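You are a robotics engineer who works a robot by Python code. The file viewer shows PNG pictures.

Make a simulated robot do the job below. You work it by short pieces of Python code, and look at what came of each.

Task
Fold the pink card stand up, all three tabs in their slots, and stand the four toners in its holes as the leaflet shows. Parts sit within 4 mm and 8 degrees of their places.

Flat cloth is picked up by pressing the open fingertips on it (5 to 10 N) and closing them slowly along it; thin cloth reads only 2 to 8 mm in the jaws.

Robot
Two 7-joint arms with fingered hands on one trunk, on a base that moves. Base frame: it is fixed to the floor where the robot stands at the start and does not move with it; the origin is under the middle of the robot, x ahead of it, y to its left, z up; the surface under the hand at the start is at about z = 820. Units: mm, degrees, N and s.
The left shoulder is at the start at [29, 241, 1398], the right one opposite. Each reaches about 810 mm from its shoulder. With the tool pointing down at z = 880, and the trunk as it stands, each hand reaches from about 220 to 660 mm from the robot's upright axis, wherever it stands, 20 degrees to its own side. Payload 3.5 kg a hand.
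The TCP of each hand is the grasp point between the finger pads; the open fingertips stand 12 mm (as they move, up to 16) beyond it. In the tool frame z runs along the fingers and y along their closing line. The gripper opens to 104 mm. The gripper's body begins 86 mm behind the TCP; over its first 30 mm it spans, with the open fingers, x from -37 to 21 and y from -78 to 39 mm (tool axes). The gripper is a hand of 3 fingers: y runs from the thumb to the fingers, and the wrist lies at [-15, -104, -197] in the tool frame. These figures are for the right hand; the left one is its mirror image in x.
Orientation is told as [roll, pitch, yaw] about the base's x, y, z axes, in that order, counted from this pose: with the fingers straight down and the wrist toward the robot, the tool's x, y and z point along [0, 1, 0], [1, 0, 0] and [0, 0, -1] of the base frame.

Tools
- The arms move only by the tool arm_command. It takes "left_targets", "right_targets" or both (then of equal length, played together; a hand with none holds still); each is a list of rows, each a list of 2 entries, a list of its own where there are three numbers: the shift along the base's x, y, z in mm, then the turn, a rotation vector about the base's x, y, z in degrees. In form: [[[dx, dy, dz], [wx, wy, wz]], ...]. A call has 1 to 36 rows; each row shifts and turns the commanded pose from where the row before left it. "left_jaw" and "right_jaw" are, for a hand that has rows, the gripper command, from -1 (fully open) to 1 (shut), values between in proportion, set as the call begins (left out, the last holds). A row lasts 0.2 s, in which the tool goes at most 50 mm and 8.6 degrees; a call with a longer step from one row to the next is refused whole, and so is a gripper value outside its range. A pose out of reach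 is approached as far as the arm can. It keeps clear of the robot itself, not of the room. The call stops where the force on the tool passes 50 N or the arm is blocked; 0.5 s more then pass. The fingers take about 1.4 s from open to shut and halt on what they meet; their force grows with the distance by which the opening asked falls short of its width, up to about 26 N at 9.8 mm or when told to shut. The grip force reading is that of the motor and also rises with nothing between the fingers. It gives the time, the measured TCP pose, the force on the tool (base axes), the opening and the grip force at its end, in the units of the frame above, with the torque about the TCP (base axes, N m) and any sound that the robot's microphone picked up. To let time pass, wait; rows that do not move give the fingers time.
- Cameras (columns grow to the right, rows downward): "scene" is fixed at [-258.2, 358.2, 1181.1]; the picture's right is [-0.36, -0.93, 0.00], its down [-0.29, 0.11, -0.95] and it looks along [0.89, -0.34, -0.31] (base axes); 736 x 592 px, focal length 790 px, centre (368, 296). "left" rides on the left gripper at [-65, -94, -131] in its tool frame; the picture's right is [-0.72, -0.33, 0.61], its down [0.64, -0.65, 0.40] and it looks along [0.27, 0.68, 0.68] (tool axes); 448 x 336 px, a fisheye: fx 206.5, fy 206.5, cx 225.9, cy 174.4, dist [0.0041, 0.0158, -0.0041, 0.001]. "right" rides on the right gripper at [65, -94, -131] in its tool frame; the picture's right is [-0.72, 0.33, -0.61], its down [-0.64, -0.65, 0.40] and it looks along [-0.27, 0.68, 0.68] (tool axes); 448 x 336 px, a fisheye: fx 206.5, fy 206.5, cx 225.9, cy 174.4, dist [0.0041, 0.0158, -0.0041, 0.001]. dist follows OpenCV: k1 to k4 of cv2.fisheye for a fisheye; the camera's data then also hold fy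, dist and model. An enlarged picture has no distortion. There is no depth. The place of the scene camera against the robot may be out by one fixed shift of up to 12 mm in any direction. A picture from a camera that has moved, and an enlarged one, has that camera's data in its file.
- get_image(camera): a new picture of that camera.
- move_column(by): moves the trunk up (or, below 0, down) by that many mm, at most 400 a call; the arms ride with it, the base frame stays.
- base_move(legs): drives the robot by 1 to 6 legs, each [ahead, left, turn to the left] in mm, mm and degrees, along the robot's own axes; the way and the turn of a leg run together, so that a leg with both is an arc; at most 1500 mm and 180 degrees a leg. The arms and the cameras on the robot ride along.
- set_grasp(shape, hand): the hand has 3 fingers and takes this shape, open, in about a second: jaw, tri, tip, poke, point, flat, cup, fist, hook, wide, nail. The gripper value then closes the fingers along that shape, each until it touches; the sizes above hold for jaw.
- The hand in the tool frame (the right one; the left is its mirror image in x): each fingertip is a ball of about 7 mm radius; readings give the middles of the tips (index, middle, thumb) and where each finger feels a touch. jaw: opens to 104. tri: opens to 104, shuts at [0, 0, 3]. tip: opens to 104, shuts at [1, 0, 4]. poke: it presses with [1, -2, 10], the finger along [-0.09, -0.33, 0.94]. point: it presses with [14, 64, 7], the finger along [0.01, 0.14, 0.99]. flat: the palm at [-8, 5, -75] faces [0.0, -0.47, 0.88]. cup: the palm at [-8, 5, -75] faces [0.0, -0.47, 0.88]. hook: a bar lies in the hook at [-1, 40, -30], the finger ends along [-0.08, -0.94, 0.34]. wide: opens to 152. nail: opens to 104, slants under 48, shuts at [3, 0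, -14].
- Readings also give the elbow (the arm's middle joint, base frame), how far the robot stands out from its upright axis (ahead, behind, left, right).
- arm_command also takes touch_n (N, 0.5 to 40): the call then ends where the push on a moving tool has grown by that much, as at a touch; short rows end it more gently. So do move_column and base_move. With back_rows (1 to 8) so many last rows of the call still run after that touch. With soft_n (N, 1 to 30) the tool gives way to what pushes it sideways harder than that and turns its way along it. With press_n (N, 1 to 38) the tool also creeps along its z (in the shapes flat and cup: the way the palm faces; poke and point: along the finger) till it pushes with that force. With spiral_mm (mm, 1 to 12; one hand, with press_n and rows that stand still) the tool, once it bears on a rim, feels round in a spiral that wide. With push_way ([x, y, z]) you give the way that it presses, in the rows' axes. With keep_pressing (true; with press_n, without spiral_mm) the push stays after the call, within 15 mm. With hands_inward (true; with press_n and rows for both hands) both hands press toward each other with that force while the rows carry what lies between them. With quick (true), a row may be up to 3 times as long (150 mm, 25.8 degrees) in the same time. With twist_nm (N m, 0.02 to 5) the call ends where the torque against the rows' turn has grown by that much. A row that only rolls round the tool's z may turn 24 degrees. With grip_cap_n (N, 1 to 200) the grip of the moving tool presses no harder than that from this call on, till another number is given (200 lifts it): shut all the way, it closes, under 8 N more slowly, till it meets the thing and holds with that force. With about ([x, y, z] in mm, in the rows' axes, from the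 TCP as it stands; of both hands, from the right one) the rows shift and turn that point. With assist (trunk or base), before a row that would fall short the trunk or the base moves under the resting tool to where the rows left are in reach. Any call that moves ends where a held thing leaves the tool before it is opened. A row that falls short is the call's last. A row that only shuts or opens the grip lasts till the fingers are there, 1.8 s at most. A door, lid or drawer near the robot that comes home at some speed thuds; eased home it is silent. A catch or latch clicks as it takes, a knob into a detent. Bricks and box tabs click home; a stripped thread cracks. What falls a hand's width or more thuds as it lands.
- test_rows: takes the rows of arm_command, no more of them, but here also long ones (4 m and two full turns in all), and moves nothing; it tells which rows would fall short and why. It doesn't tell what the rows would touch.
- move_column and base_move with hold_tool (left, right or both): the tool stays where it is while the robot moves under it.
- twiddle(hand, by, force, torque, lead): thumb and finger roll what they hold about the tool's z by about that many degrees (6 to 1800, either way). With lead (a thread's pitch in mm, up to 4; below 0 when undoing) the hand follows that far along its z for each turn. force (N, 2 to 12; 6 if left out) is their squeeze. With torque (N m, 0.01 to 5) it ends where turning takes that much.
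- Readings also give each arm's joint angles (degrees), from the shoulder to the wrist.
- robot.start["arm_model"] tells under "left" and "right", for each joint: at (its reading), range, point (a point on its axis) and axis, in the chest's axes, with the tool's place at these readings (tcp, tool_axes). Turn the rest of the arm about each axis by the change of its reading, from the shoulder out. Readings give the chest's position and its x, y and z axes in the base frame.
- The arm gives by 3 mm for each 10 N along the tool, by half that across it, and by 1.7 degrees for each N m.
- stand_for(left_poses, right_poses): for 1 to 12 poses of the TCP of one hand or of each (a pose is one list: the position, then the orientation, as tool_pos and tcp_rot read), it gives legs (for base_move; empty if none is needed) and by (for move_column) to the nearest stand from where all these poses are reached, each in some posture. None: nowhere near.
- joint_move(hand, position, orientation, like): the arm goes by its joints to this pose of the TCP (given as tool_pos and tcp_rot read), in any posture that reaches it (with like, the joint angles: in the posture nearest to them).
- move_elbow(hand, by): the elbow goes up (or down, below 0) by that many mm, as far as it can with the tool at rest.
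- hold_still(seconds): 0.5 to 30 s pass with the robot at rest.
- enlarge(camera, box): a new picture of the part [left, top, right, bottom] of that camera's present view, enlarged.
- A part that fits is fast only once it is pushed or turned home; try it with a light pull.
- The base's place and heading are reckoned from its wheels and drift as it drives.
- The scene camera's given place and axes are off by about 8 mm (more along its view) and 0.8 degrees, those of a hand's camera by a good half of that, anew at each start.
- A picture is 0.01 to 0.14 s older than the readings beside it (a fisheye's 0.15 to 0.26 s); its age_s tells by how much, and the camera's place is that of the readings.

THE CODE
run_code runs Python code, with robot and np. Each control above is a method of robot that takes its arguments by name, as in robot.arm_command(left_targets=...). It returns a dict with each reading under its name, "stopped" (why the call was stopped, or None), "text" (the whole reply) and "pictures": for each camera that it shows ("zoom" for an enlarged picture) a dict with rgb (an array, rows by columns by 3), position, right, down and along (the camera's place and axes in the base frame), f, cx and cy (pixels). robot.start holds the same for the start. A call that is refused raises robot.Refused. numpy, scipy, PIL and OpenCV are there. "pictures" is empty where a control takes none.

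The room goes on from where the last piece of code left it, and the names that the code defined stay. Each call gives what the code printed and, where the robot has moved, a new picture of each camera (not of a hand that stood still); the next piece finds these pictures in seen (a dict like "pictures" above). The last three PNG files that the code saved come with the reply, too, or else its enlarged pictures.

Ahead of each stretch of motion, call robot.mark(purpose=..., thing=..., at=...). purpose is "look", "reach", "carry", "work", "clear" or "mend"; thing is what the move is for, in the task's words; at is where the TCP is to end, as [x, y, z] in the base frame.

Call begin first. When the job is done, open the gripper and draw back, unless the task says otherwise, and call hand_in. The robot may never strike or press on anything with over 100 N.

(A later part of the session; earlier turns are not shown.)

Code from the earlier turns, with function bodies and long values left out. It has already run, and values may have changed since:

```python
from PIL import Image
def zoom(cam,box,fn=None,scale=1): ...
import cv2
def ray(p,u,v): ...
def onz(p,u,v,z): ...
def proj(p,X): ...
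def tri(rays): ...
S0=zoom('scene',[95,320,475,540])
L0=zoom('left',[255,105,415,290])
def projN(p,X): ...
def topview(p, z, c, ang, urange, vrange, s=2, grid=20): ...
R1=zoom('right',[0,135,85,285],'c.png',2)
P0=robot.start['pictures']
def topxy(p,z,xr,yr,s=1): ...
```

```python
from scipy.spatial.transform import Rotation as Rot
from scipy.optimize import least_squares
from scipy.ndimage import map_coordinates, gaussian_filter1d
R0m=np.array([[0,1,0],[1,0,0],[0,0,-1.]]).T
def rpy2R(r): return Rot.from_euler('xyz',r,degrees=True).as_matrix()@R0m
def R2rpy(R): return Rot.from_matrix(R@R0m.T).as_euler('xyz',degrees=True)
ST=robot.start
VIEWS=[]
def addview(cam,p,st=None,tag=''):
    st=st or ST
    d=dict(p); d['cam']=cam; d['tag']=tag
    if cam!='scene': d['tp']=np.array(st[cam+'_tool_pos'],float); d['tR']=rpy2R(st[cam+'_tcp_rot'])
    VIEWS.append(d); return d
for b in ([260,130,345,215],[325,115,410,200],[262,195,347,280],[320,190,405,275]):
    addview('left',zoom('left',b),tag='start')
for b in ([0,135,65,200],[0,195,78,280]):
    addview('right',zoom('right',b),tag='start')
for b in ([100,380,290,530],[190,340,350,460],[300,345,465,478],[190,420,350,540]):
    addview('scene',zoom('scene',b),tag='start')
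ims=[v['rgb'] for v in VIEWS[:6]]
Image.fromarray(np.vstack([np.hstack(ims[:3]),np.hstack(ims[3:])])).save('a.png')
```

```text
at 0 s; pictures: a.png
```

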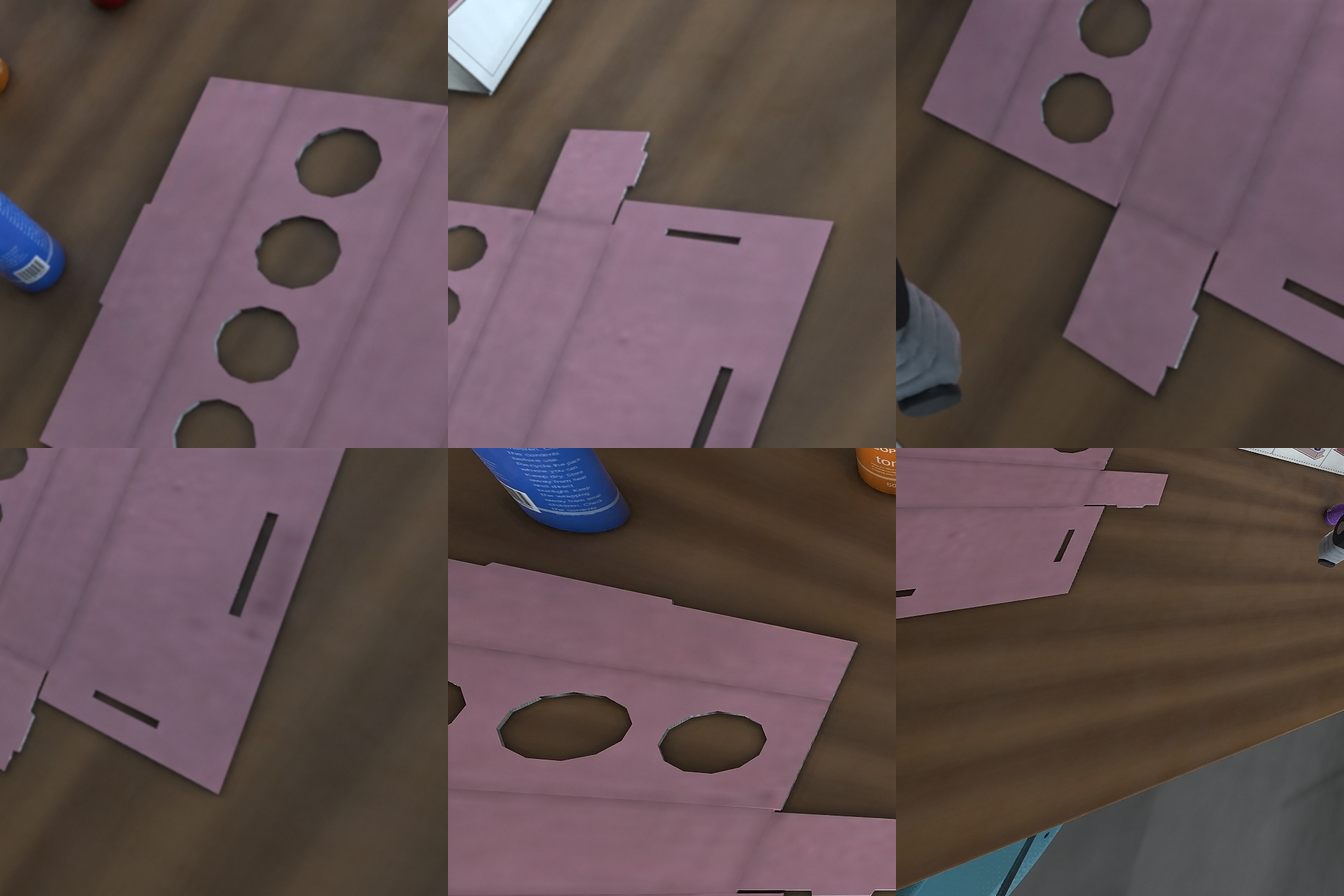

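```python
DIM=dict(bw=124,bd=88.,tw=109,far=251.5,wu=174,wv0=90,wv1=133.5,hp=48.3,hv=170.5,hr=18,su=105.5,sw=2.25,sv0=32,sv1=63,fv=18,fu=32,tabv=254.5)
DK=list(DIM)
def edges(D):
    E=[]  # (name,p0,p1,outward normal) of the pink top face
    def add(n,a,b,nn): E.append((n,np.array(a,float),np.array(b,float),np.array(nn,float)))
    add('front',(-D['bw']+4,0),(D['bw']-4,0),(0,-1))
    for s,t in((-1,'L'),(1,'R')):
        add('bside'+t,(s*D['bw'],4),(s*D['bw'],D['bd']-6),(s,0))
        add('wend'+t,(s*D['wu'],D['wv0']+3),(s*D['wu'],D['wv1']-3),(s,0))
        add('wfar'+t,(s*(D['tw']+8),D['wv1']),(s*(D['wu']-3),D['wv1']),(0,1))
        add('wnear'+t,(s*164,D['wv0']),(s*(D['wu']-2),D['wv0']),(0,-1))
        add('tside'+t,(s*D['tw'],D['wv1']+8),(s*D['tw'],D['far']-4),(s,0))
        add('far'+t,(s*36,D['far']),(s*(D['tw']-4),D['far']),(0,1))
        for q in(-1,1):
            add('slot'+t,(s*D['su']+q*D['sw'],D['sv0']+3),(s*D['su']+q*D['sw'],D['sv1']-3),(-q,0))
        add('slote'+t,(s*D['su']-.5,D['sv0']),(s*D['su']+.5,D['sv0']),(0,1))
        add('slote'+t,(s*D['su']-.5,D['sv1']),(s*D['su']+.5,D['sv1']),(0,-1))
        add('fslot',(-D['fu']+3,D['fv']+s*D['sw']),(D['fu']-3,D['fv']+s*D['sw']),(0,-s))
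        add('fslote',(s*D['fu'],D['fv']-.5),(s*D['fu'],D['fv']+.5),(-s,0))
    add('tab',(-25,D['tabv']),(25,D['tabv']),(0,1))
    for i in range(4):
        c=np.array([(i-1.5)*D['hp'],D['hv']])
        for k in range(12):
            a=np.radians(15+30*k); n=np.array([np.cos(a),np.sin(a)]); t=np.array([-n[1],n[0]])
            add('hole%d'%i,c+n*D['hr']-2*t,c+n*D['hr']+2*t,-n)
    return E
def axes(ang):
    a=np.radians(ang); return np.array([np.sin(a),-np.cos(a),0]),np.array([np.cos(a),np.sin(a),0])
def c2w(C,u,v,h=0):
    eu,ev=axes(C[3]); return np.array(C[:3])+np.multiply.outer(u,eu)+np.multiply.outer(v,ev)+np.multiply.outer(h+0*np.asarray(u,float),np.array([0,0,1.]))
def w2c(C,X):
    eu,ev=axes(C[3]); d=np.asarray(X)-np.array(C[:3]); return np.stack([d@eu,d@ev,d[...,2]],-1)
CAM={k:np.zeros(6) for k in('scene','left','right')}
def corr(v,e=None):
    e=CAM[v['cam']] if e is None else e
    p=dict(v); F=v.get('tR',np.eye(3))
    Q=Rot.from_rotvec(F@np.radians(e[3:])).as_matrix()
    p['position']=np.array(v['position'])+F@e[:3]
    for k in('right','down','along'): p[k]=Q@np.array(v[k])
    return p
def pink(rgb):
    f=rgb.astype(float); return f[...,0]+f[...,2]-2*f[...,1]
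def raysN(p,u,v):
    if p.get('model')=='fisheye': return np.array([ray(p,a,b)[1] for a,b in zip(u,v)])
    d=np.outer((u-p['cx'])/p['f'],p['right'])+np.outer((v-p['cy'])/p['f'],p['down'])+p['along']
    return d/np.linalg.norm(d,axis=1)[:,None]
def coarse(v,C,skip=()):
    p=corr(v); pk=pink(v['rgb']); E=[e for e in edges(DIM) if not e[0].startswith(tuple(skip)+('slot','fslot'))]
    pts=np.array([e[1]+(e[2]-e[1])*t for e in E for t in np.linspace(0,1,max(1,int(np.linalg.norm(e[2]-e[1])/5)))])
    ns=np.array([e[3] for e in E for t in np.linspace(0,1,max(1,int(np.linalg.norm(e[2]-e[1])/5)))])
    best=(-1e9,)
    for du in np.arange(-16,16.1,1):
        for dv in np.arange(-16,16.1,1):
            a=pts+[du,dv]-2*ns;b=pts+[du,dv]+2*ns
            xa,ya=projN(p,c2w(C,a[:,0],a[:,1]));xb,yb=projN(p,c2w(C,b[:,0],b[:,1]))
            va=map_coordinates(pk,[ya,xa],order=0,cval=np.nan);vb=map_coordinates(pk,[yb,xb],order=0,cval=np.nan)
            s=np.nansum(va-vb)
            if s>best[0]:best=(s,du,dv)
    return np.array(best[1:])
def extract(v,C,off=(0,0),w=2.5,skip=(),step=4):
    p=corr(v); pk=pink(v['rgb']); obs=[]; H,W=pk.shape
    ts=np.arange(-w-1,w+1.01,0.1)
    for i,e in enumerate(edges(DIM)):
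        if skip and e[0].startswith(tuple(skip)): continue
        n=max(1,int(np.linalg.norm(e[2]-e[1])/step))
        for t in (np.arange(n)+.5)/n:
            q=e[1]+(e[2]-e[1])*t+off+ts[:,None]*e[3]
            X=c2w(C,q[:,0],q[:,1])
            if p.get('model')!='fisheye' and ((X-p['position'])@p['along']).min()<=1: continue
            x,y=projN(p,X)
            if x.min()<2 or y.min()<2 or x.max()>W-3 or y.max()>H-3: continue
            s=gaussian_filter1d(map_coordinates(pk,[y,x],order=1),3)
            g=-np.gradient(s); k=10+np.argmax(g[10:-10])
            hi=s[max(0,k-14):k].max(); lo=s[k:k+14].min()
            if hi-lo<22 or hi<30 or k<=10 or k>=len(ts)-11: continue
            obs.append((i,x[k],y[k]))
    v['obs']=np.array(obs).reshape(-1,3); return len(obs)
CARD=np.array([310.,128.,826.,30.5])
for v in VIEWS:
    off=coarse(v,CARD); print(v['cam'],off,extract(v,CARD,off))
def bundle(views,C0,zprior=(824,5),dims=True,verbose=True):
    global DIM
    x0=np.r_[C0,CAM['scene'],CAM['left'],CAM['right'],[DIM[k] for k in DK]]
    def res(x,det=False):
        C=x[:4]; cam={'scene':x[4:10],'left':x[10:16],'right':x[16:22]}; D=dict(zip(DK,x[22:])); E=edges(D)
        P=np.array([e[1] for e in E]);N=np.array([e[3] for e in E]); r=[]
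        for v in views:
            o=v['obs']
            if len(o)==0: continue
            p=corr(v,cam[v['cam']]); d=raysN(p,o[:,1]+0.0,o[:,2]+0.0)
            X=p['position']+d*((C[2]-p['position'][2])/d[:,2])[:,None]
            q=w2c(C,X)[:,:2]; i=o[:,0].astype(int)
            r.append(((q-P[i])*N[i]).sum(1))
        if det: return r
        pr=[x[4:7]/9,x[7:10]/0.6,x[10:13]/3,x[13:16]/0.35,x[16:19]/3,x[19:22]/0.35,[(C[2]-zprior[0])/zprior[1]],(x[22:]-x0[22:])/(5 if dims else 0.01)]
        rr=np.concatenate(r)/0.3; rr=np.sign(rr)*np.sqrt(np.log1p(rr**2))*0.4
        return np.r_[rr,np.concatenate(pr)]
    s=least_squares(res,x0,x_scale=1.0); x=s.x
    cov=np.linalg.inv(s.jac.T@s.jac); sd=np.sqrt(np.diag(cov))
    CAM['scene'],CAM['left'],CAM['right']=x[4:10],x[10:16],x[16:22]; DIM=dict(zip(DK,x[22:]))
    if verbose:
        print('card',np.round(x[:4],2).tolist(),'sd',np.round(sd[:4],2).tolist()); print({k:np.round(c,2).tolist() for k,c in CAM.items()}); print({k:round(float(a),2) for k,a in DIM.items()})
        print([round(float(np.median(np.abs(r))),2) for r in res(x,True)])
    return x[:4]
CARD=bundle(VIEWS,CARD)
for v in VIEWS: extract(v,CARD,w=1.5)
CARD=bundle(VIEWS,CARD)
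```

```text
left [1. 0.] 113
left [1. 0.] 129
left [1. 0.] 102
left [1. 0.] 117
right [-7. -1.] 89
right [-7.  1.] 83
scene [6. 6.] 139
scene [7. 7.] 90
scene [9. 6.] 144
scene [6. 4.] 64
card [307.59, 129.43, 824.95, 30.77] sd [2.35, 2.26, 3.01, 0.22]
{'scene': [0.14, 2.5, -0.27, 0.07, 0.44, -0.1], 'left': [1.98, -0.31, 2.55, 0.44, -0.15, -0.24], 'right': [-2.26, 0.29, -2.25, 0.09, -0.3, 0.1]}
{'bw': 123.15, 'bd': 88.0, 'tw': 108.19, 'far': 248.83, 'wu': 173.01, 'wv0': 89.86, 'wv1': 132.19, 'hp': 48.01, 'hv': 169.31, 'hr': 18.57, 'su': 105.03, 'sw': 2.32, 'sv0': 31.28, 'sv1': 62.94, 'fv': 18.1, 'fu': 31.84, 'tabv': 251.98}
[0.12, 0.07, 0.1, 0.07, 0.09, 0.13, 0.07, 0.06, 0.06, 0.05]
card [307.44, 129.32, 826.14, 30.77] sd [2.35, 2.26, 3.01, 0.22]
{'scene': [1.93, 1.54, -0.2, 0.08, 0.44, -0.09], 'left': [1.65, -0.29, 2.86, 0.43, -0.16, -0.24], 'right': [-1.83, 0.07, -2.11, 0.15, -0.31, 0.1]}
{'bw': 122.74, 'bd': 88.0, 'tw': 107.82, 'far': 247.98, 'wu': 172.39, 'wv0': 89.47, 'wv1': 131.76, 'hp': 47.84, 'hv': 168.74, 'hr': 18.57, 'su': 104.66, 'sw': 2.31, 'sv0': 31.14, 'sv1': 62.72, 'fv': 18.06, 'fu': 31.65, 'tabv': 251.11}
[0.11, 0.1, 0.11, 0.06, 0.06, 0.19, 0.05, 0.07, 0.07, 0.02]
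at 0 s; pictures: none, as the robot has not moved
```

```python
CARD=np.array([307.5,129.4,825.,30.77])
def show(r,keys=None):
    global ST
    ST=r
    print('stopped:',r.get('stopped'),'t',r.get('time_s'))
    for h in('left','right'):
        if h+'_tool_pos' not in r: continue
        p=np.array(r[h+'_tool_pos']); eu,ev=axes(CARD[3]); F=np.array(r[h+'_force'])
        print(h,'pos',p,'uvh',w2c(CARD,p),'rot',r[h+'_tcp_rot'],'F(uvz)',np.array([F@eu,F@ev,F[2]]),'gap',r[h+'_finger_gap'],'gf',r[h+'_grasp_force'])
        print('    tips',r[h+'_fingertips'],'q',r[h+'_joint angles'])
    for k in r:
        if k not in robot.start: print('   ',k,':',r[k])
robot.mark(purpose='reach',thing='pink card stand: left side flap',at=[329,316,870])
r=robot.set_grasp(shape='nail',hand='left'); show(r)
r=robot.set_grasp(shape='nail',hand='right'); show(r)
print(r['text'])
def rowsto(h,p,R,n,st=None):
    st=st or ST
    p0=np.array(st[h+'_tool_pos']);R_=rpy2R(st[h+'_tcp_rot'])
    w=Rot.from_matrix(R@R_.T).as_rotvec(degrees=True)
    return [[((np.array(p)-p0)/n).tolist(),(w/n).tolist()] for i in range(n)]
A=CARD[3]
print(robot.test_rows(left_targets=rowsto('left',c2w(CARD,-155,111,10),rpy2R([0,0,A-90]),10),right_targets=rowsto('right',c2w(CARD,75,111,10),rpy2R([0,0,A+90]),10))['text'])
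```

```text
stopped: None t 0.9
left pos [ 343.4  288.7 1114.5] uvh [-118.5  112.3  289.5] rot [0.1, 0.0, 0.0] F(uvz) [-0.7  0.5  0. ] gap 98.5 gf 0.0
    tips [[-0.8, 58.5, 3.6], [8.7, -3.4, -41.5], [0.1, -58.9, 1.7]] q [-2.9, 39.7, 1.2, 143.7, 29.7, -94.6, 30.5]
right pos [ 528.7  -89.7 1128.6] uvh [301.4  78.  303.6] rot [0.0, 0.1, -0.1] F(uvz) [ 0.5 -0.1  0.8] gap 103.5 gf 0.0
    tips [[6.0, 58.0, 2.7], [-11.4, 58.7, 5.1], [-0.8, -59.2, 2.7]] q [46.5, 13.3, -42.6, 97.9, 15.3, -94.7, 43.3]
stopped: None t 1.8
left pos [ 343.4  288.7 1114.5] uvh [-118.5  112.3  289.5] rot [0.1, 0.0, 0.0] F(uvz) [-0.2  0.3  1.1] gap 98.4 gf 0.0
    tips [[0.2, 57.8, 2.3], [9.0, -4.3, -47.3], [0.5, -60.2, 2.6]] q [-2.9, 39.7, 1.2, 143.7, 29.7, -94.6, 30.5]
right pos [ 528.7  -89.8 1128.5] uvh [301.5  77.9 303.5] rot [0.0, 0.1, -0.1] F(uvz) [-0.2 -1.6 -0.2] gap 98.4 gf 0.1
    tips [[1.8, 57.7, 3.5], [-8.8, -3.6, -41.5], [-0.8, -59.2, 2.7]] q [46.5, 13.3, -42.6, 97.9, 15.3, -94.7, 43.3]
time_s: 1.8
left_tool_pos: [343.4, 288.7, 1114.5]
left_tcp_rot: [0.1, 0.0, 0.0]
left_force: [0.2, 0.3, 1.1]
left_ft_torque: [-0.03, 0.02, -0.01]
left_finger_gap: 98.4
left_grasp_force: 0.0
left_shape: nail
left_fingertips: [[0.2, 57.8, 2.3], [9.0, -4.3, -47.3], [0.5, -60.2, 2.6]]
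left_joint angles: [-2.9, 39.7, 1.2, 143.7, 29.7, -94.6, 30.5]
left_elbow: [40.3, 434.2, 1164.3]
right_tool_pos: [528.7, -89.8, 1128.5]
right_tcp_rot: [0.0, 0.1, -0.1]
right_force: [-1.5, -0.7, -0.2]
right_ft_torque: [0.0, 0.01, -0.04]
right_finger_gap: 98.4
right_grasp_force: 0.1
right_shape: nail
right_fingertips: [[1.8, 57.7, 3.5], [-8.8, -3.6, -41.5], [-0.8, -59.2, 2.7]]
right_joint angles: [46.5, 13.3, -42.6, 97.9, 15.3, -94.7, 43.3]
right_elbow: [252.8, -292.5, 1203.6]
trunk travel left (down, up): [-493.0, 261.0]
robot x, y, heading: [0.7, -1.2, 0.2]
stands out: [596.0, 240.0, 508.0, 360.0]
chest position: [9.8, -0.8, 1399.7]
chest axes: [[0.9997, 0.0, -0.0246], [0.0, 1.0, 0.0], [0.0246, 0.0, 0.9997]]
right hand would fall short: row 8, 9, 10 (row 8: the arm is stretched; short by 10.0 mm and 3.0 degrees; the last pose is in reach with the trunk moved by -250.0 mm; with assist the robot looks for a place from which the rows are in reach)
left fingertips at the last pose, as now bent (base frame): [[354.0, 270.0, 834.0], [330.0, 328.0, 883.0], [293.0, 372.0, 834.0]]
right fingertips at the last pose, as now bent (base frame): [[411.0, 172.0, 831.0], [451.0, 124.0, 875.0], [472.0, 72.0, 831.0]]
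at 2 s; pictures: scene, right, left
```

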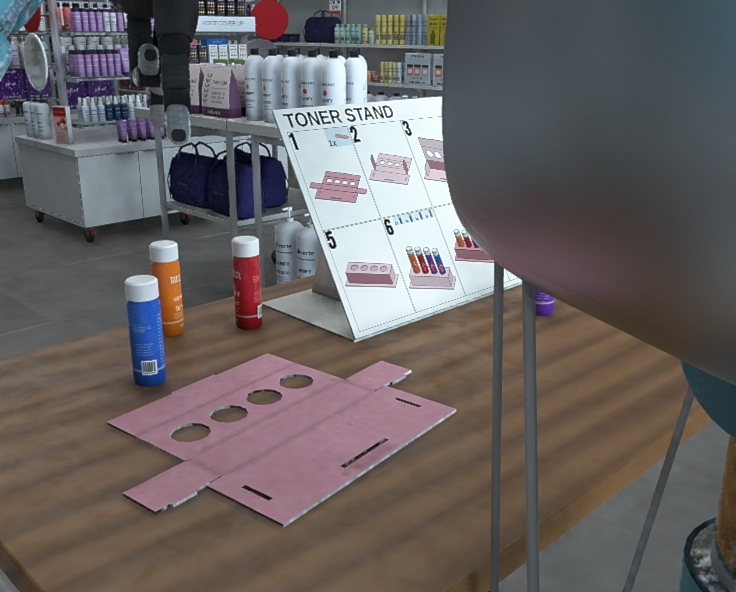

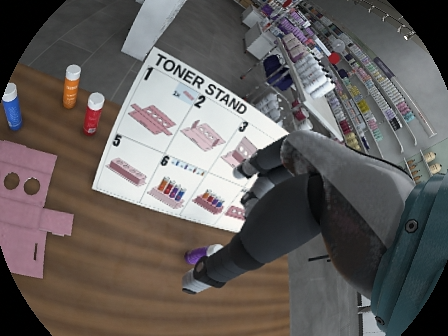

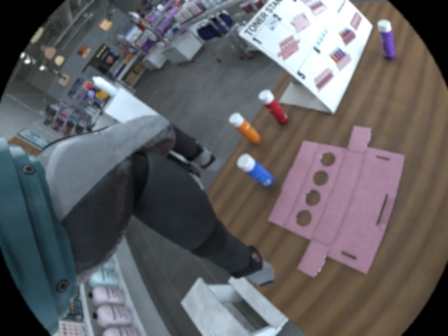

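```python
def snap(cam,box=None,fn=None,scale=1):
    p=zoom(cam,box) if box is not None else robot.get_image(camera=cam)['pictures'][cam]
    d=dict(p); d['cam']=cam
    if cam!='scene': d['tp']=np.array(ST[cam+'_tool_pos'],float); d['tR']=rpy2R(ST[cam+'_tcp_rot'])
    if fn:
        im=Image.fromarray(d['rgb']); im.resize((int(im.width*scale),int(im.height*scale)),Image.LANCZOS).save(fn)
    return d
T_s=snap('scene',[100,225,290,395],'a.png',1.5)
T_l=snap('left',[220,80,300,195],'b.png',2)
T_r=snap('right',[0,55,115,140],'c.png',2)
```

```text
at 2 s; pictures: a.png, b.png, c.png
```

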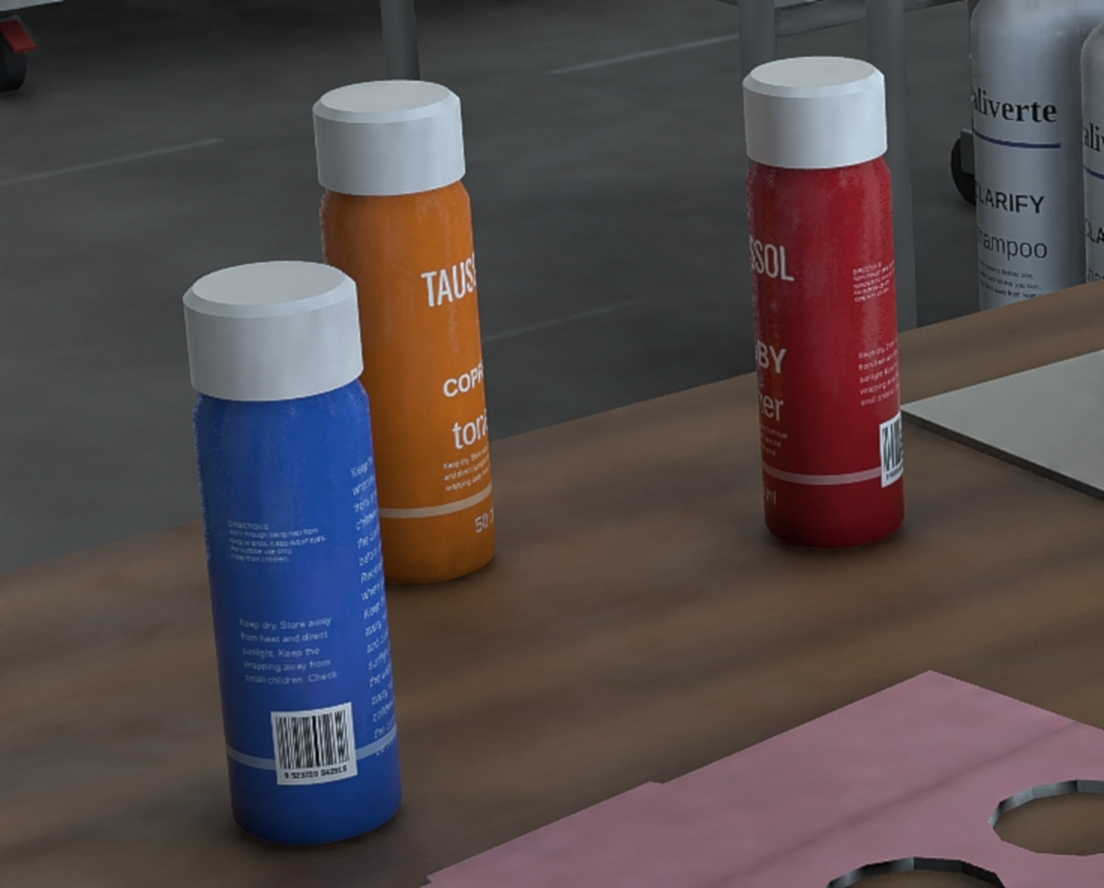

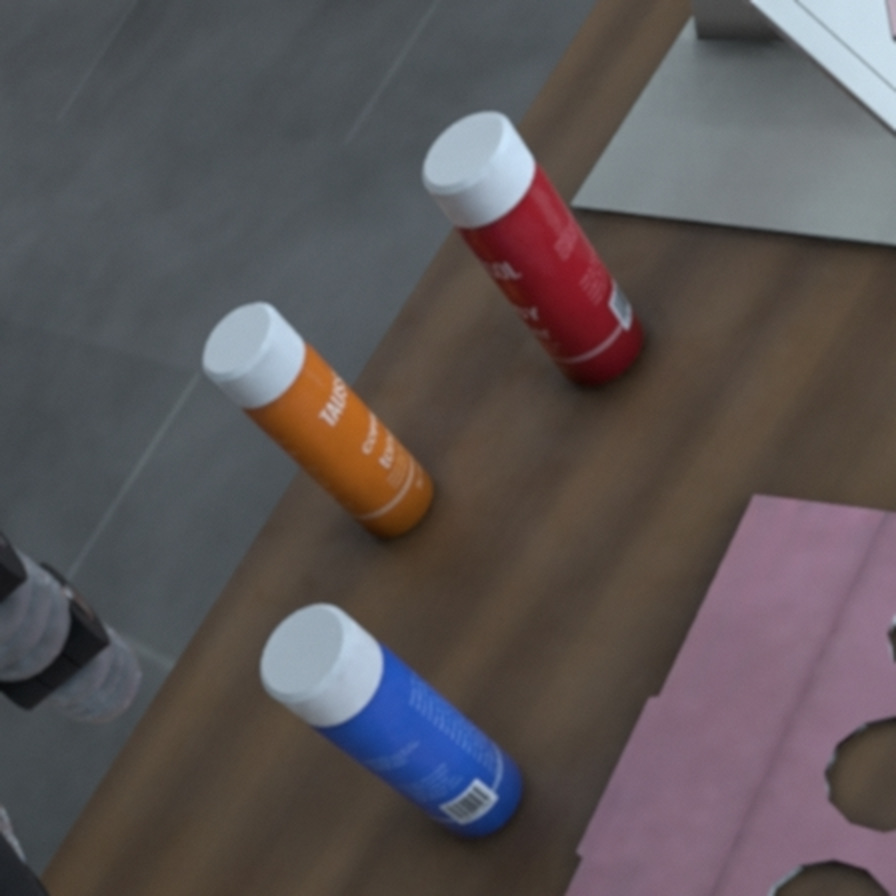

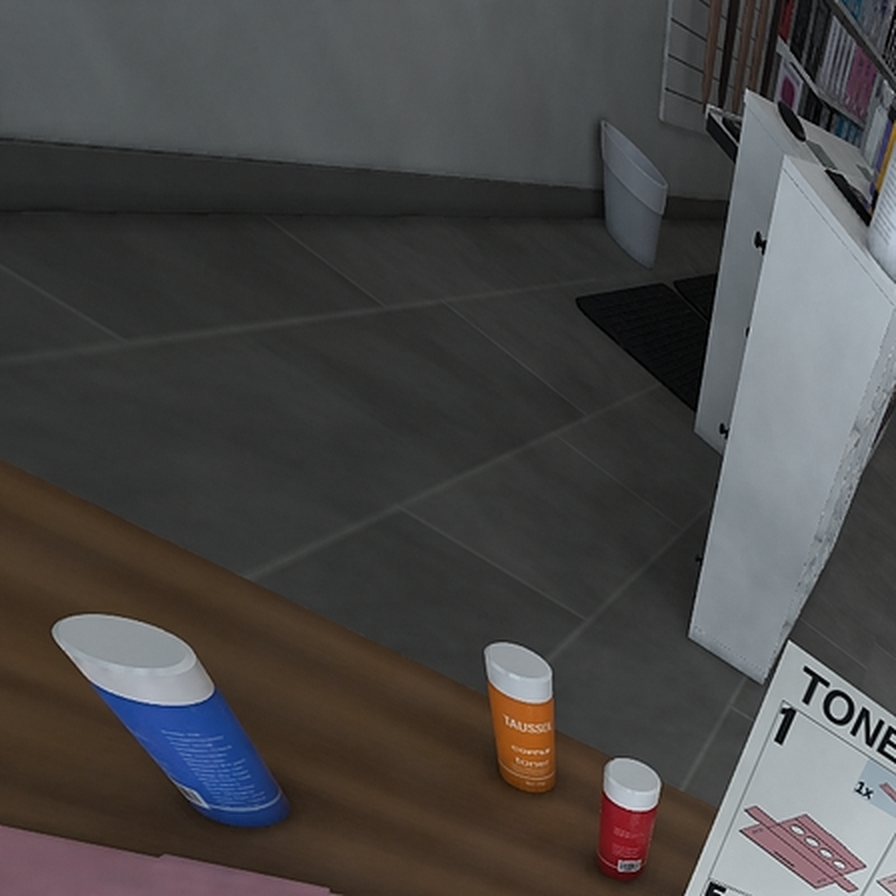

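```python
TON={}
for n,a,b,c in (('blue',(269,282),(307,651),(122,642)),('orange',(385,96),(240,338),(518,660)),('red',(813,72),(466,150),(633,774))):
    X,e=tri([ray(corr(T_s),a[0]/1.5,a[1]/1.5),ray(corr(T_l),b[0]/2,b[1]/2),ray(corr(T_r),c[0]/2,c[1]/2)]); TON[n]=X
    print(n,X,np.round(e,1),w2c(CARD,X))
print('dia',175/1.5/T_s['f']*((TON['blue']-T_s['position'])@T_s['along']))
Tp=snap('left',[365,10,405,70],'a.png',2)
def P6(u,v,h,r): return list(map(float,c2w(CARD,u,v,h)))+list(map(float,r))
nat=[0,0,A]
tests={
 'R nat wing':dict(right_poses=[P6(167,111,5,nat)]),
 'R side wing':dict(right_poses=[P6(155,111,5,[0,0,A+90]),P6(70,111,55,[0,0,A+90])]),
 'L side both':dict(left_poses=[P6(-155,111,5,[0,0,A-90]),P6(155,111,5,[0,0,A-90])]),
 'L far':dict(left_poses=[P6(-80,230,5,nat)]),
 'L orange':dict(left_poses=[list(TON['orange']-[0,0,20])+[0,0,0]]),
 'L red':dict(left_poses=[list(TON['red']-[0,0,20])+[0,0,0]]),
 'L blue':dict(left_poses=[list(TON['blue']-[0,0,20])+[0,0,0]]),
}
for k,t in tests.items():
    t={a:[[float(x) for x in p] for p in b] for a,b in t.items()}
    print(k,robot.stand_for(**t)['text'])
```

```text
blue [550.8 297.7 938.1] [0.7 1.1 0.4] [-20.1 295.2 113.1]
orange [690.2 257.6 938. ] [0.6 1.3 0.8] [ 85.6 394.4 113. ]
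red [677.8 160.9 937.7] [0.3 1.2 0.9] [162.4 334.3 112.7]
dia 34.518241084594244
R nat wing legs: []
by: -200.0
R side wing legs: []
by: -400.0
L side both legs: []
by: -200.0
L far legs: []
by: -100.0
L orange legs: [[75.0, 0.0, 0.0]]
by: -200.0
L red legs: [[75.0, 0.0, 0.0]]
by: -200.0
L blue legs: []
by: -100.0
at 2 s; pictures: scene, a.png
```

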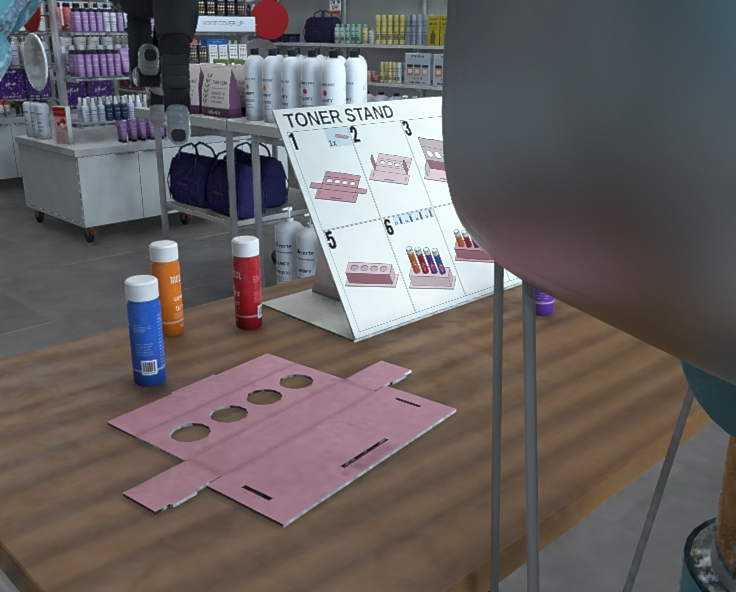

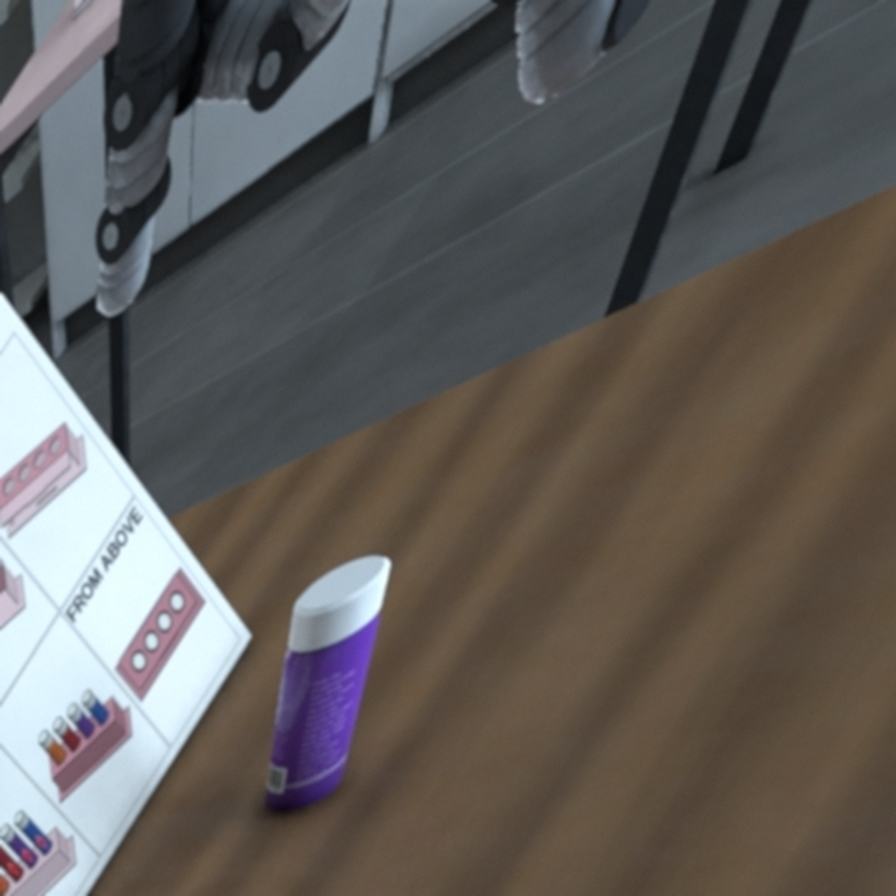

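```python
def lookat(cam,X,half=20,fn=None,scale=2):
    p=snap(cam); c=proj(corr(p),X); print(cam,'px',c)
    W,H=(736,592) if cam=='scene' else (448,336)
    a=half*(736/592 if cam=='scene' else 1)
    b=[max(0,c[0]-a),max(0,c[1]-half),min(W,c[0]+a),min(H,c[1]+half)]
    return snap(cam,b,fn,scale)
W1=snap('right',[0,230,110,336],'a.png',2)
W2=snap('left',[340,220,448,336],'b.png',2)
def virt(p,dirv,up,fov=80,n=700):
    z=np.array(dirv,float);z/=np.linalg.norm(z);x=np.cross(z,up);x/=np.linalg.norm(x);y=np.cross(z,x)
    f=n/2/np.tan(np.radians(fov/2));U,V=np.meshgrid(np.arange(n)-n/2,np.arange(n)-n/2)
    D=z+U[...,None]/f*x+V[...,None]/f*y
    mu,mv=projN(p,p['position']+D*100); bad=(D@p['along'])<0.02
    mu[bad]=-5
    return cv2.remap(p['rgb'],mu.astype(np.float32),mv.astype(np.float32),cv2.INTER_CUBIC)
Image.fromarray(np.hstack([virt(W1,[-0.4,-0.1,-1],[1,0,0]),virt(W2,[-0.3,0,-1],[1,0,0])])).save('c.png')
```

```text
at 2 s; pictures: a.png, b.png, c.png
```

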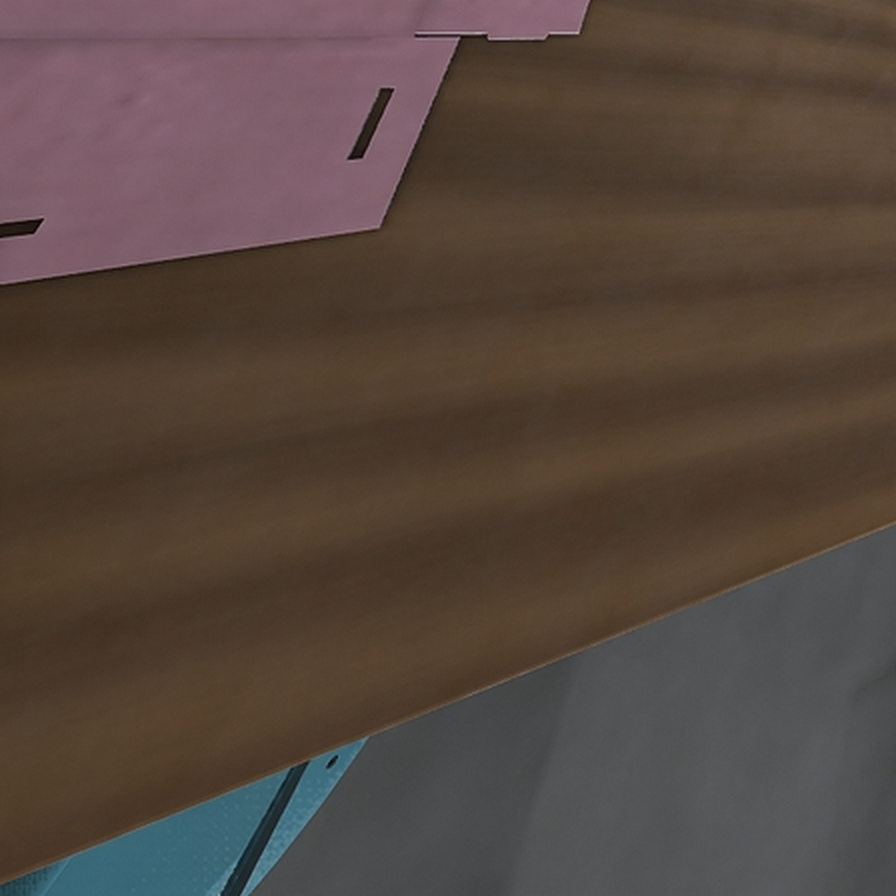

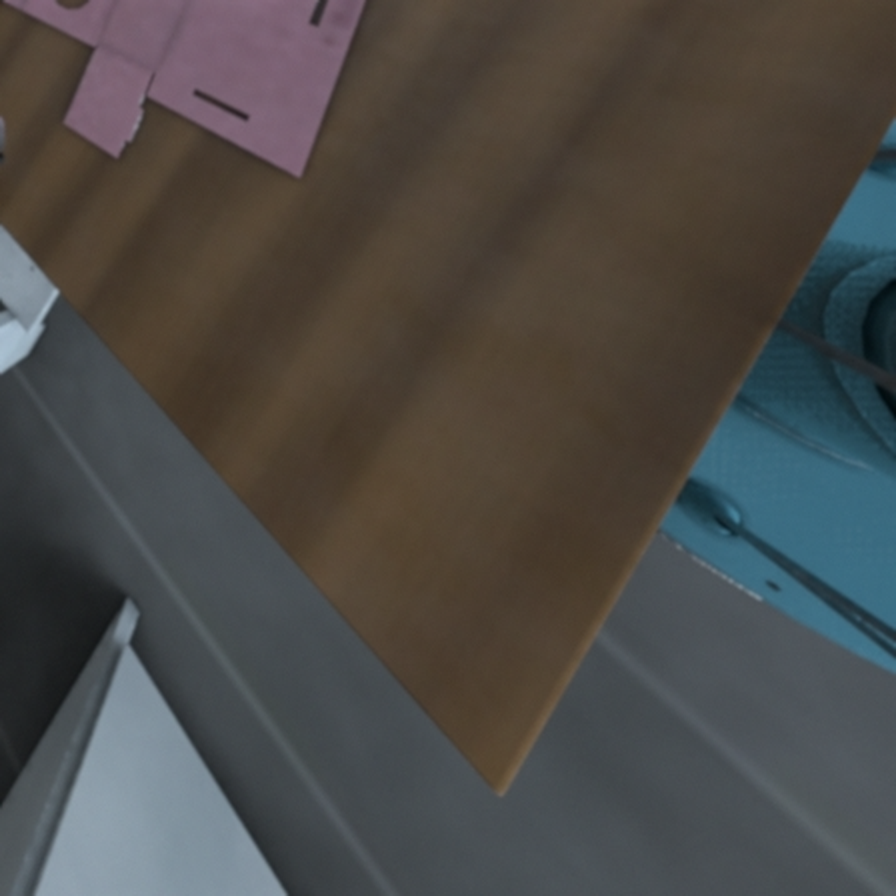

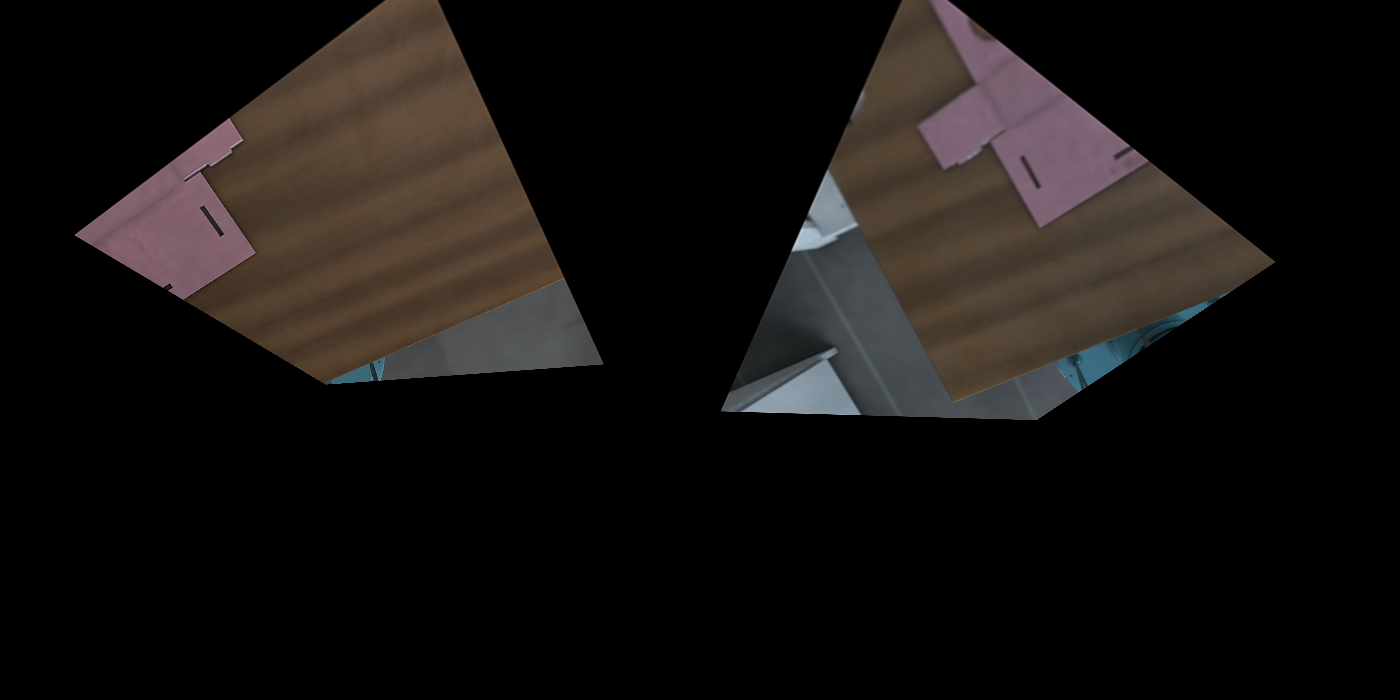

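```python
robot.mark(purpose='reach',thing='pink card stand',at=[343,289,965])
r=robot.move_column(by=-150); show(r)
print(r['chest position'],r['chest axes'],r['left_elbow'],r['right_elbow'],r['trunk travel left (down, up)'])
for yaw in (90,75,60,45):
    eu,ev=axes(A); R=rpy2R([0,0,A+yaw]); tip=c2w(CARD,178,105,4); p=tip+R[:,1]*26
    print(yaw,robot.test_rows(right_targets=rowsto('right',p,R,10))['text'])
```

```text
stopped: None t 4.2
left pos [348.8 290.5 946.4] uvh [-117.3  117.9  121.4] rot [-0.1, 3.6, 0.0] F(uvz) [ 0.2 -0.1  0. ] gap 98.4 gf 0.1
    tips [[0.2, 57.8, 2.3], [9.0, -4.3, -47.3], [0.5, -60.2, 2.6]] q [-3.4, 42.2, 0.7, 143.8, 30.6, -92.8, 32.6]
right pos [528.  -89.9 977.2] uvh [301.2  77.3 152.2] rot [0.0, 0.1, 0.0] F(uvz) [ 0.5  0.3 -0.7] gap 98.3 gf 0.1
    tips [[-0.4, 57.9, 2.2], [-9.1, -3.3, -46.2], [0.4, -59.8, 2.0]] q [41.1, 5.7, -32.2, 104.4, 4.2, -100.1, 33.2]
[33.5, 0.3, 1250.3] [[0.9955, 0.0, -0.0947], [0.0, 1.0, 0.0], [0.0947, 0.0, 0.9955]] [48.4, 441.3, 1022.0] [251.2, -255.5, 1019.0] [-343.0, 411.0]
90 every row is in reach
right fingertips at the last pose, as now bent (base frame): [[446.0, 103.0, 828.0], [485.0, 54.0, 876.0], [506.0, 1.0, 827.0]]
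75 every row is in reach
right fingertips at the last pose, as now bent (base frame): [[467.0, 112.0, 828.0], [492.0, 54.0, 876.0], [499.0, -2.0, 827.0]]
60 every row is in reach
right fingertips at the last pose, as now bent (base frame): [[488.0, 115.0, 828.0], [498.0, 53.0, 876.0], [490.0, -3.0, 827.0]]
45 every row is in reach
right fingertips at the last pose, as now bent (base frame): [[510.0, 112.0, 828.0], [503.0, 50.0, 876.0], [481.0, -2.0, 827.0]]
at 4 s; pictures: scene, right, left
```

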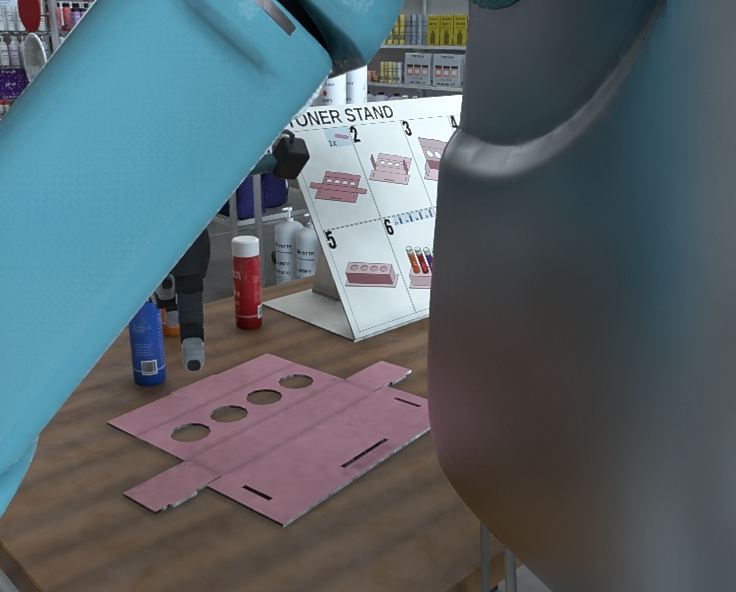

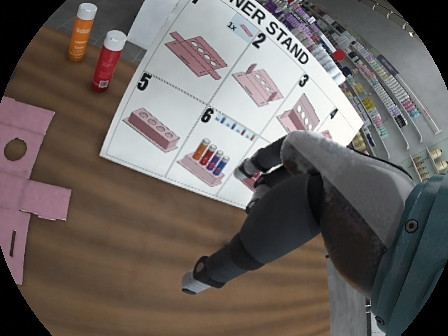

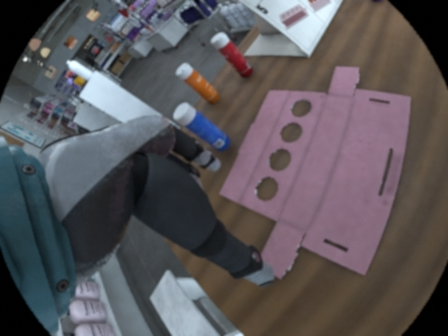

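```python
def boxfor(cam,pts,margin=6):
    p=snap(cam); x,y=projN(corr(p),np.array(pts)); W,H=(736,592) if cam=='scene' else (448,336)
    return [max(0,x.min()-margin),max(0,y.min()-margin),min(W,x.max()+margin),min(H,y.max()+margin)]
def gather(cam,tag,regions,skip=(),w=2.5):
    out=[]
    for (u0,u1,v0,v1) in regions:
        b=boxfor(cam,[c2w(CARD,u,v) for u in(u0,u1) for v in(v0,v1)])
        if b[2]-b[0]<15 or b[3]-b[1]<15: continue
        d=snap(cam,b); d['tag']=tag
        off=coarse(d,CARD,skip); n=extract(d,CARD,off,w=w,skip=skip); print(cam,np.round(b),off,n)
        if n>15: VIEWS.append(d); out.append(d)
    return out
o=gather('left','low',[(-175,0,0,135),(0,175,0,135),(-110,110,135,252)])
o+=gather('right','low',[(70,175,0,135),(40,110,135,252)])
CARD=bundle(VIEWS,CARD)
def mosaic(vs,fn,n=3):
    ims=[cv2.resize(v['rgb'],(448,448)) if v['rgb'].shape[0]!=448 else v['rgb'].copy() for v in vs]
    for im,v in zip(ims,vs):
        if 'obs' in v and v['rgb'].shape[0]==448:
            for _,x,y in v['obs']: cv2.circle(im,(int(round(x)),int(round(y))),1,(0,255,0),-1)
    while len(ims)%n: ims.append(np.zeros_like(ims[0]))
    Image.fromarray(np.vstack([np.hstack(ims[i:i+n]) for i in range(0,len(ims),n)])).save(fn)
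mosaic(o,'a.png')
snap('right',[265,85,365,185],'b.png',2);
```

```text
left [246. 144. 405. 322.] [ 0. -2.] 117
left [298.  59. 417. 181.] [-1. -2.] 142
left [210.  83. 331. 228.] [-1. -3.] 146
right [  0. 162.  79. 295.] [ 1. -4.] 66
right [  0.  92.  63. 181.] [ 1. -3.] 62
card [303.08, 126.56, 821.24, 30.74] sd [2.04, 2.08, 1.88, 0.21]
{'scene': [-10.58, 3.9, 0.42, 0.0, 0.47, -0.19], 'left': [2.27, -2.58, 0.14, 0.81, -0.38, -0.16], 'right': [-2.81, 3.29, -6.78, 0.81, -0.88, 0.01]}
{'bw': 124.81, 'bd': 88.0, 'tw': 109.51, 'far': 251.4, 'wu': 175.26, 'wv0': 91.06, 'wv1': 133.84, 'hp': 48.58, 'hv': 171.28, 'hr': 18.78, 'su': 106.39, 'sw': 2.35, 'sv0': 31.71, 'sv1': 63.84, 'fv': 18.41, 'fu': 32.17, 'tabv': 254.47}
[0.13, 0.08, 0.12, 0.08, 0.08, 0.2, 0.09, 0.1, 0.07, 0.07, 0.1, 0.15, 0.23, 0.15, 0.11]
at 4 s; pictures: a.png, b.png
```

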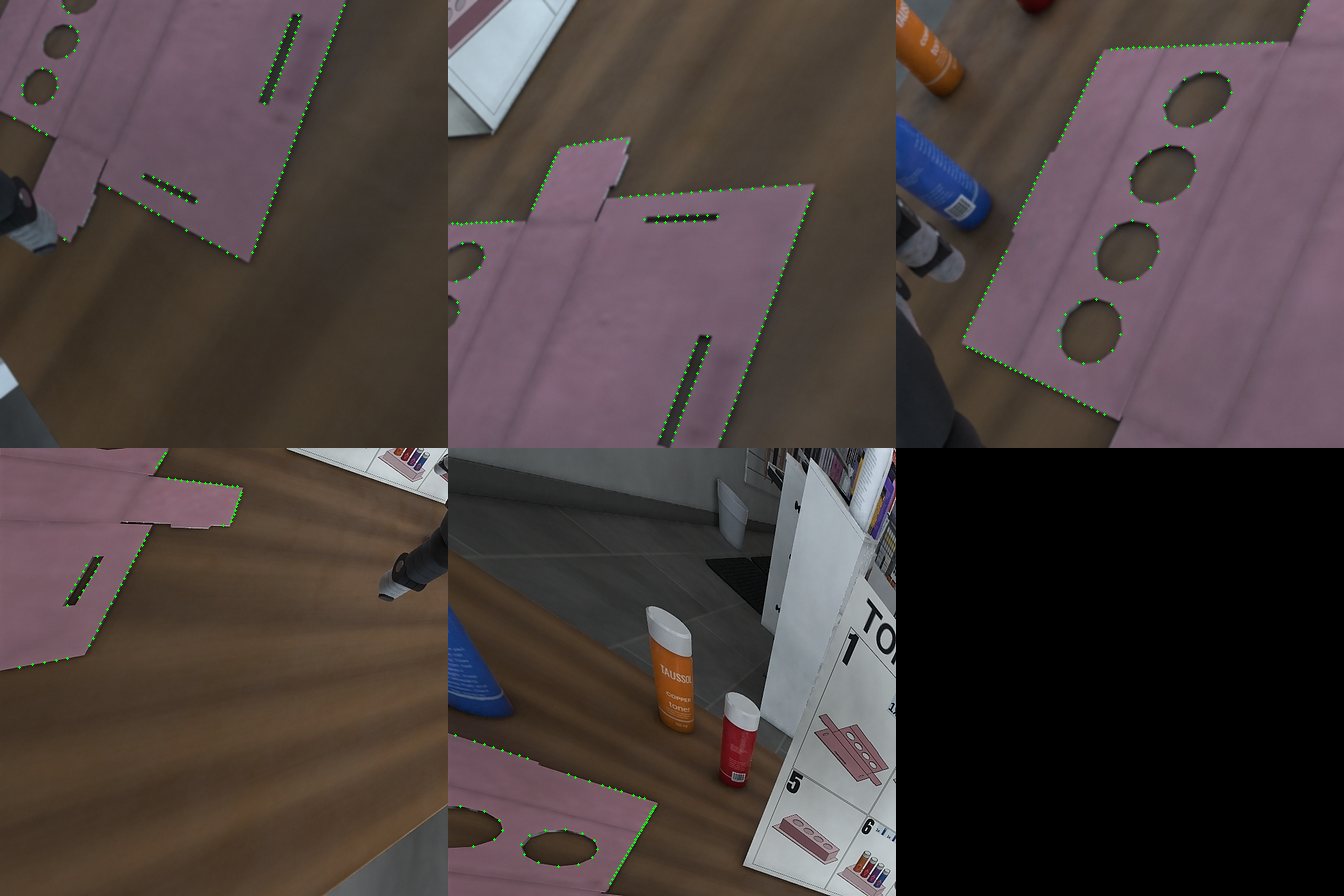

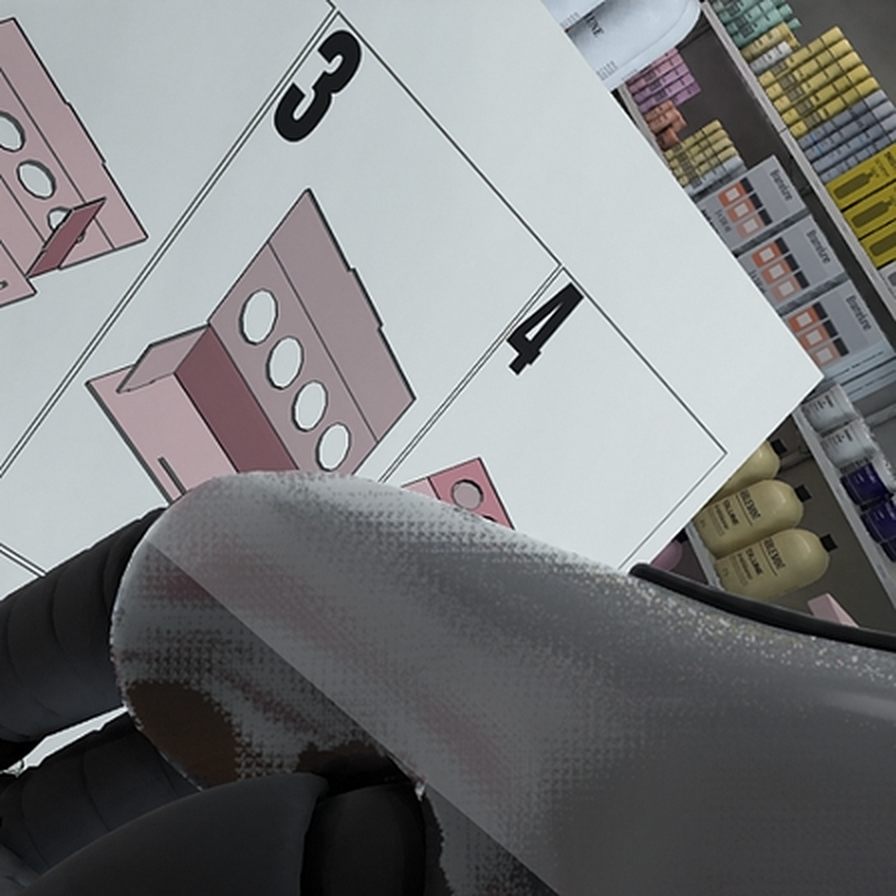

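```python
from scipy.spatial.transform import Slerp, RotationSpline
from scipy.interpolate import PchipInterpolator, CubicSpline
A=CARD[3]
def cur(h): return np.array(ST[h+'_tool_pos'],float),rpy2R(ST[h+'_tcp_rot'])
def poses2rows(ps,Rs):
    return [[(np.array(ps[i+1])-ps[i]).tolist(),Rot.from_matrix(Rs[i+1]@Rs[i].T).as_rotvec(degrees=True).tolist()] for i in range(len(ps)-1)]
def ease(n,a=0.25):
    t=(np.arange(n)+.5)/n; v=np.minimum(1,np.minimum(t,1-t)/a+0.15); s=np.r_[0,np.cumsum(v)]; return s/s[-1]
def path(h,wps,n=None,vmax=40,wmax=7.5,start=None):
    p0,R_=start or cur(h); P=[p0]+[np.array(w[0],float) for w in wps]; Rs=[R_]
    for w in wps: Rs.append(Rs[-1] if len(w)<2 or w[1] is None else w[1])
    d=[max(np.linalg.norm(P[i+1]-P[i])/vmax,np.degrees(Rot.from_matrix(Rs[i+1]@Rs[i].T).magnitude())/wmax,1e-3) for i in range(len(wps))]
    s=np.r_[0,np.cumsum(d)]; n=n or max(2,int(np.ceil(s[-1]*1.3)))
    t=np.clip(ease(n)*s[-1],0,s[-1]); ps=PchipInterpolator(s,np.array(P))(t); rs=Slerp(s,Rot.from_matrix(Rs))(t).as_matrix()
    return poses2rows(ps,rs)
Z=[[0,0,0],[0,0,0]]
def jaw(g): return float(np.clip(1-2*g/104,-1,1))
def go(L=None,R=None,test=False,**k):
    a={}
    if L is not None and R is not None:
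        n=max(len(L),len(R)); L=L+[Z]*(n-len(L)); R=R+[Z]*(n-len(R))
    if L is not None:a['left_targets']=L
    if R is not None:a['right_targets']=R
    if test: print(robot.test_rows(**a)['text']); return
    r=robot.arm_command(**a,**k); show(r); return r
RL=rpy2R([0,0,A-90]); RR=rpy2R([0,0,A+90])
pL=c2w(CARD,-85,112,35); pR=c2w(CARD,160,112,30)
Rr=path('right',[(pR,RR)]); Lr=path('left',[(pL,RL)],n=len(Rr)); print(len(Rr))
go(Lr,Rr,test=True)
```

```text
21
every row is in reach
left fingertips at the last pose, as now bent (base frame): [[386.0, 206.0, 852.0], [362.0, 263.0, 901.0], [326.0, 307.0, 852.0]]
right fingertips at the last pose, as now bent (base frame): [[452.0, 96.0, 849.0], [492.0, 48.0, 898.0], [513.0, -5.0, 849.0]]
at 4 s; pictures: scene
```

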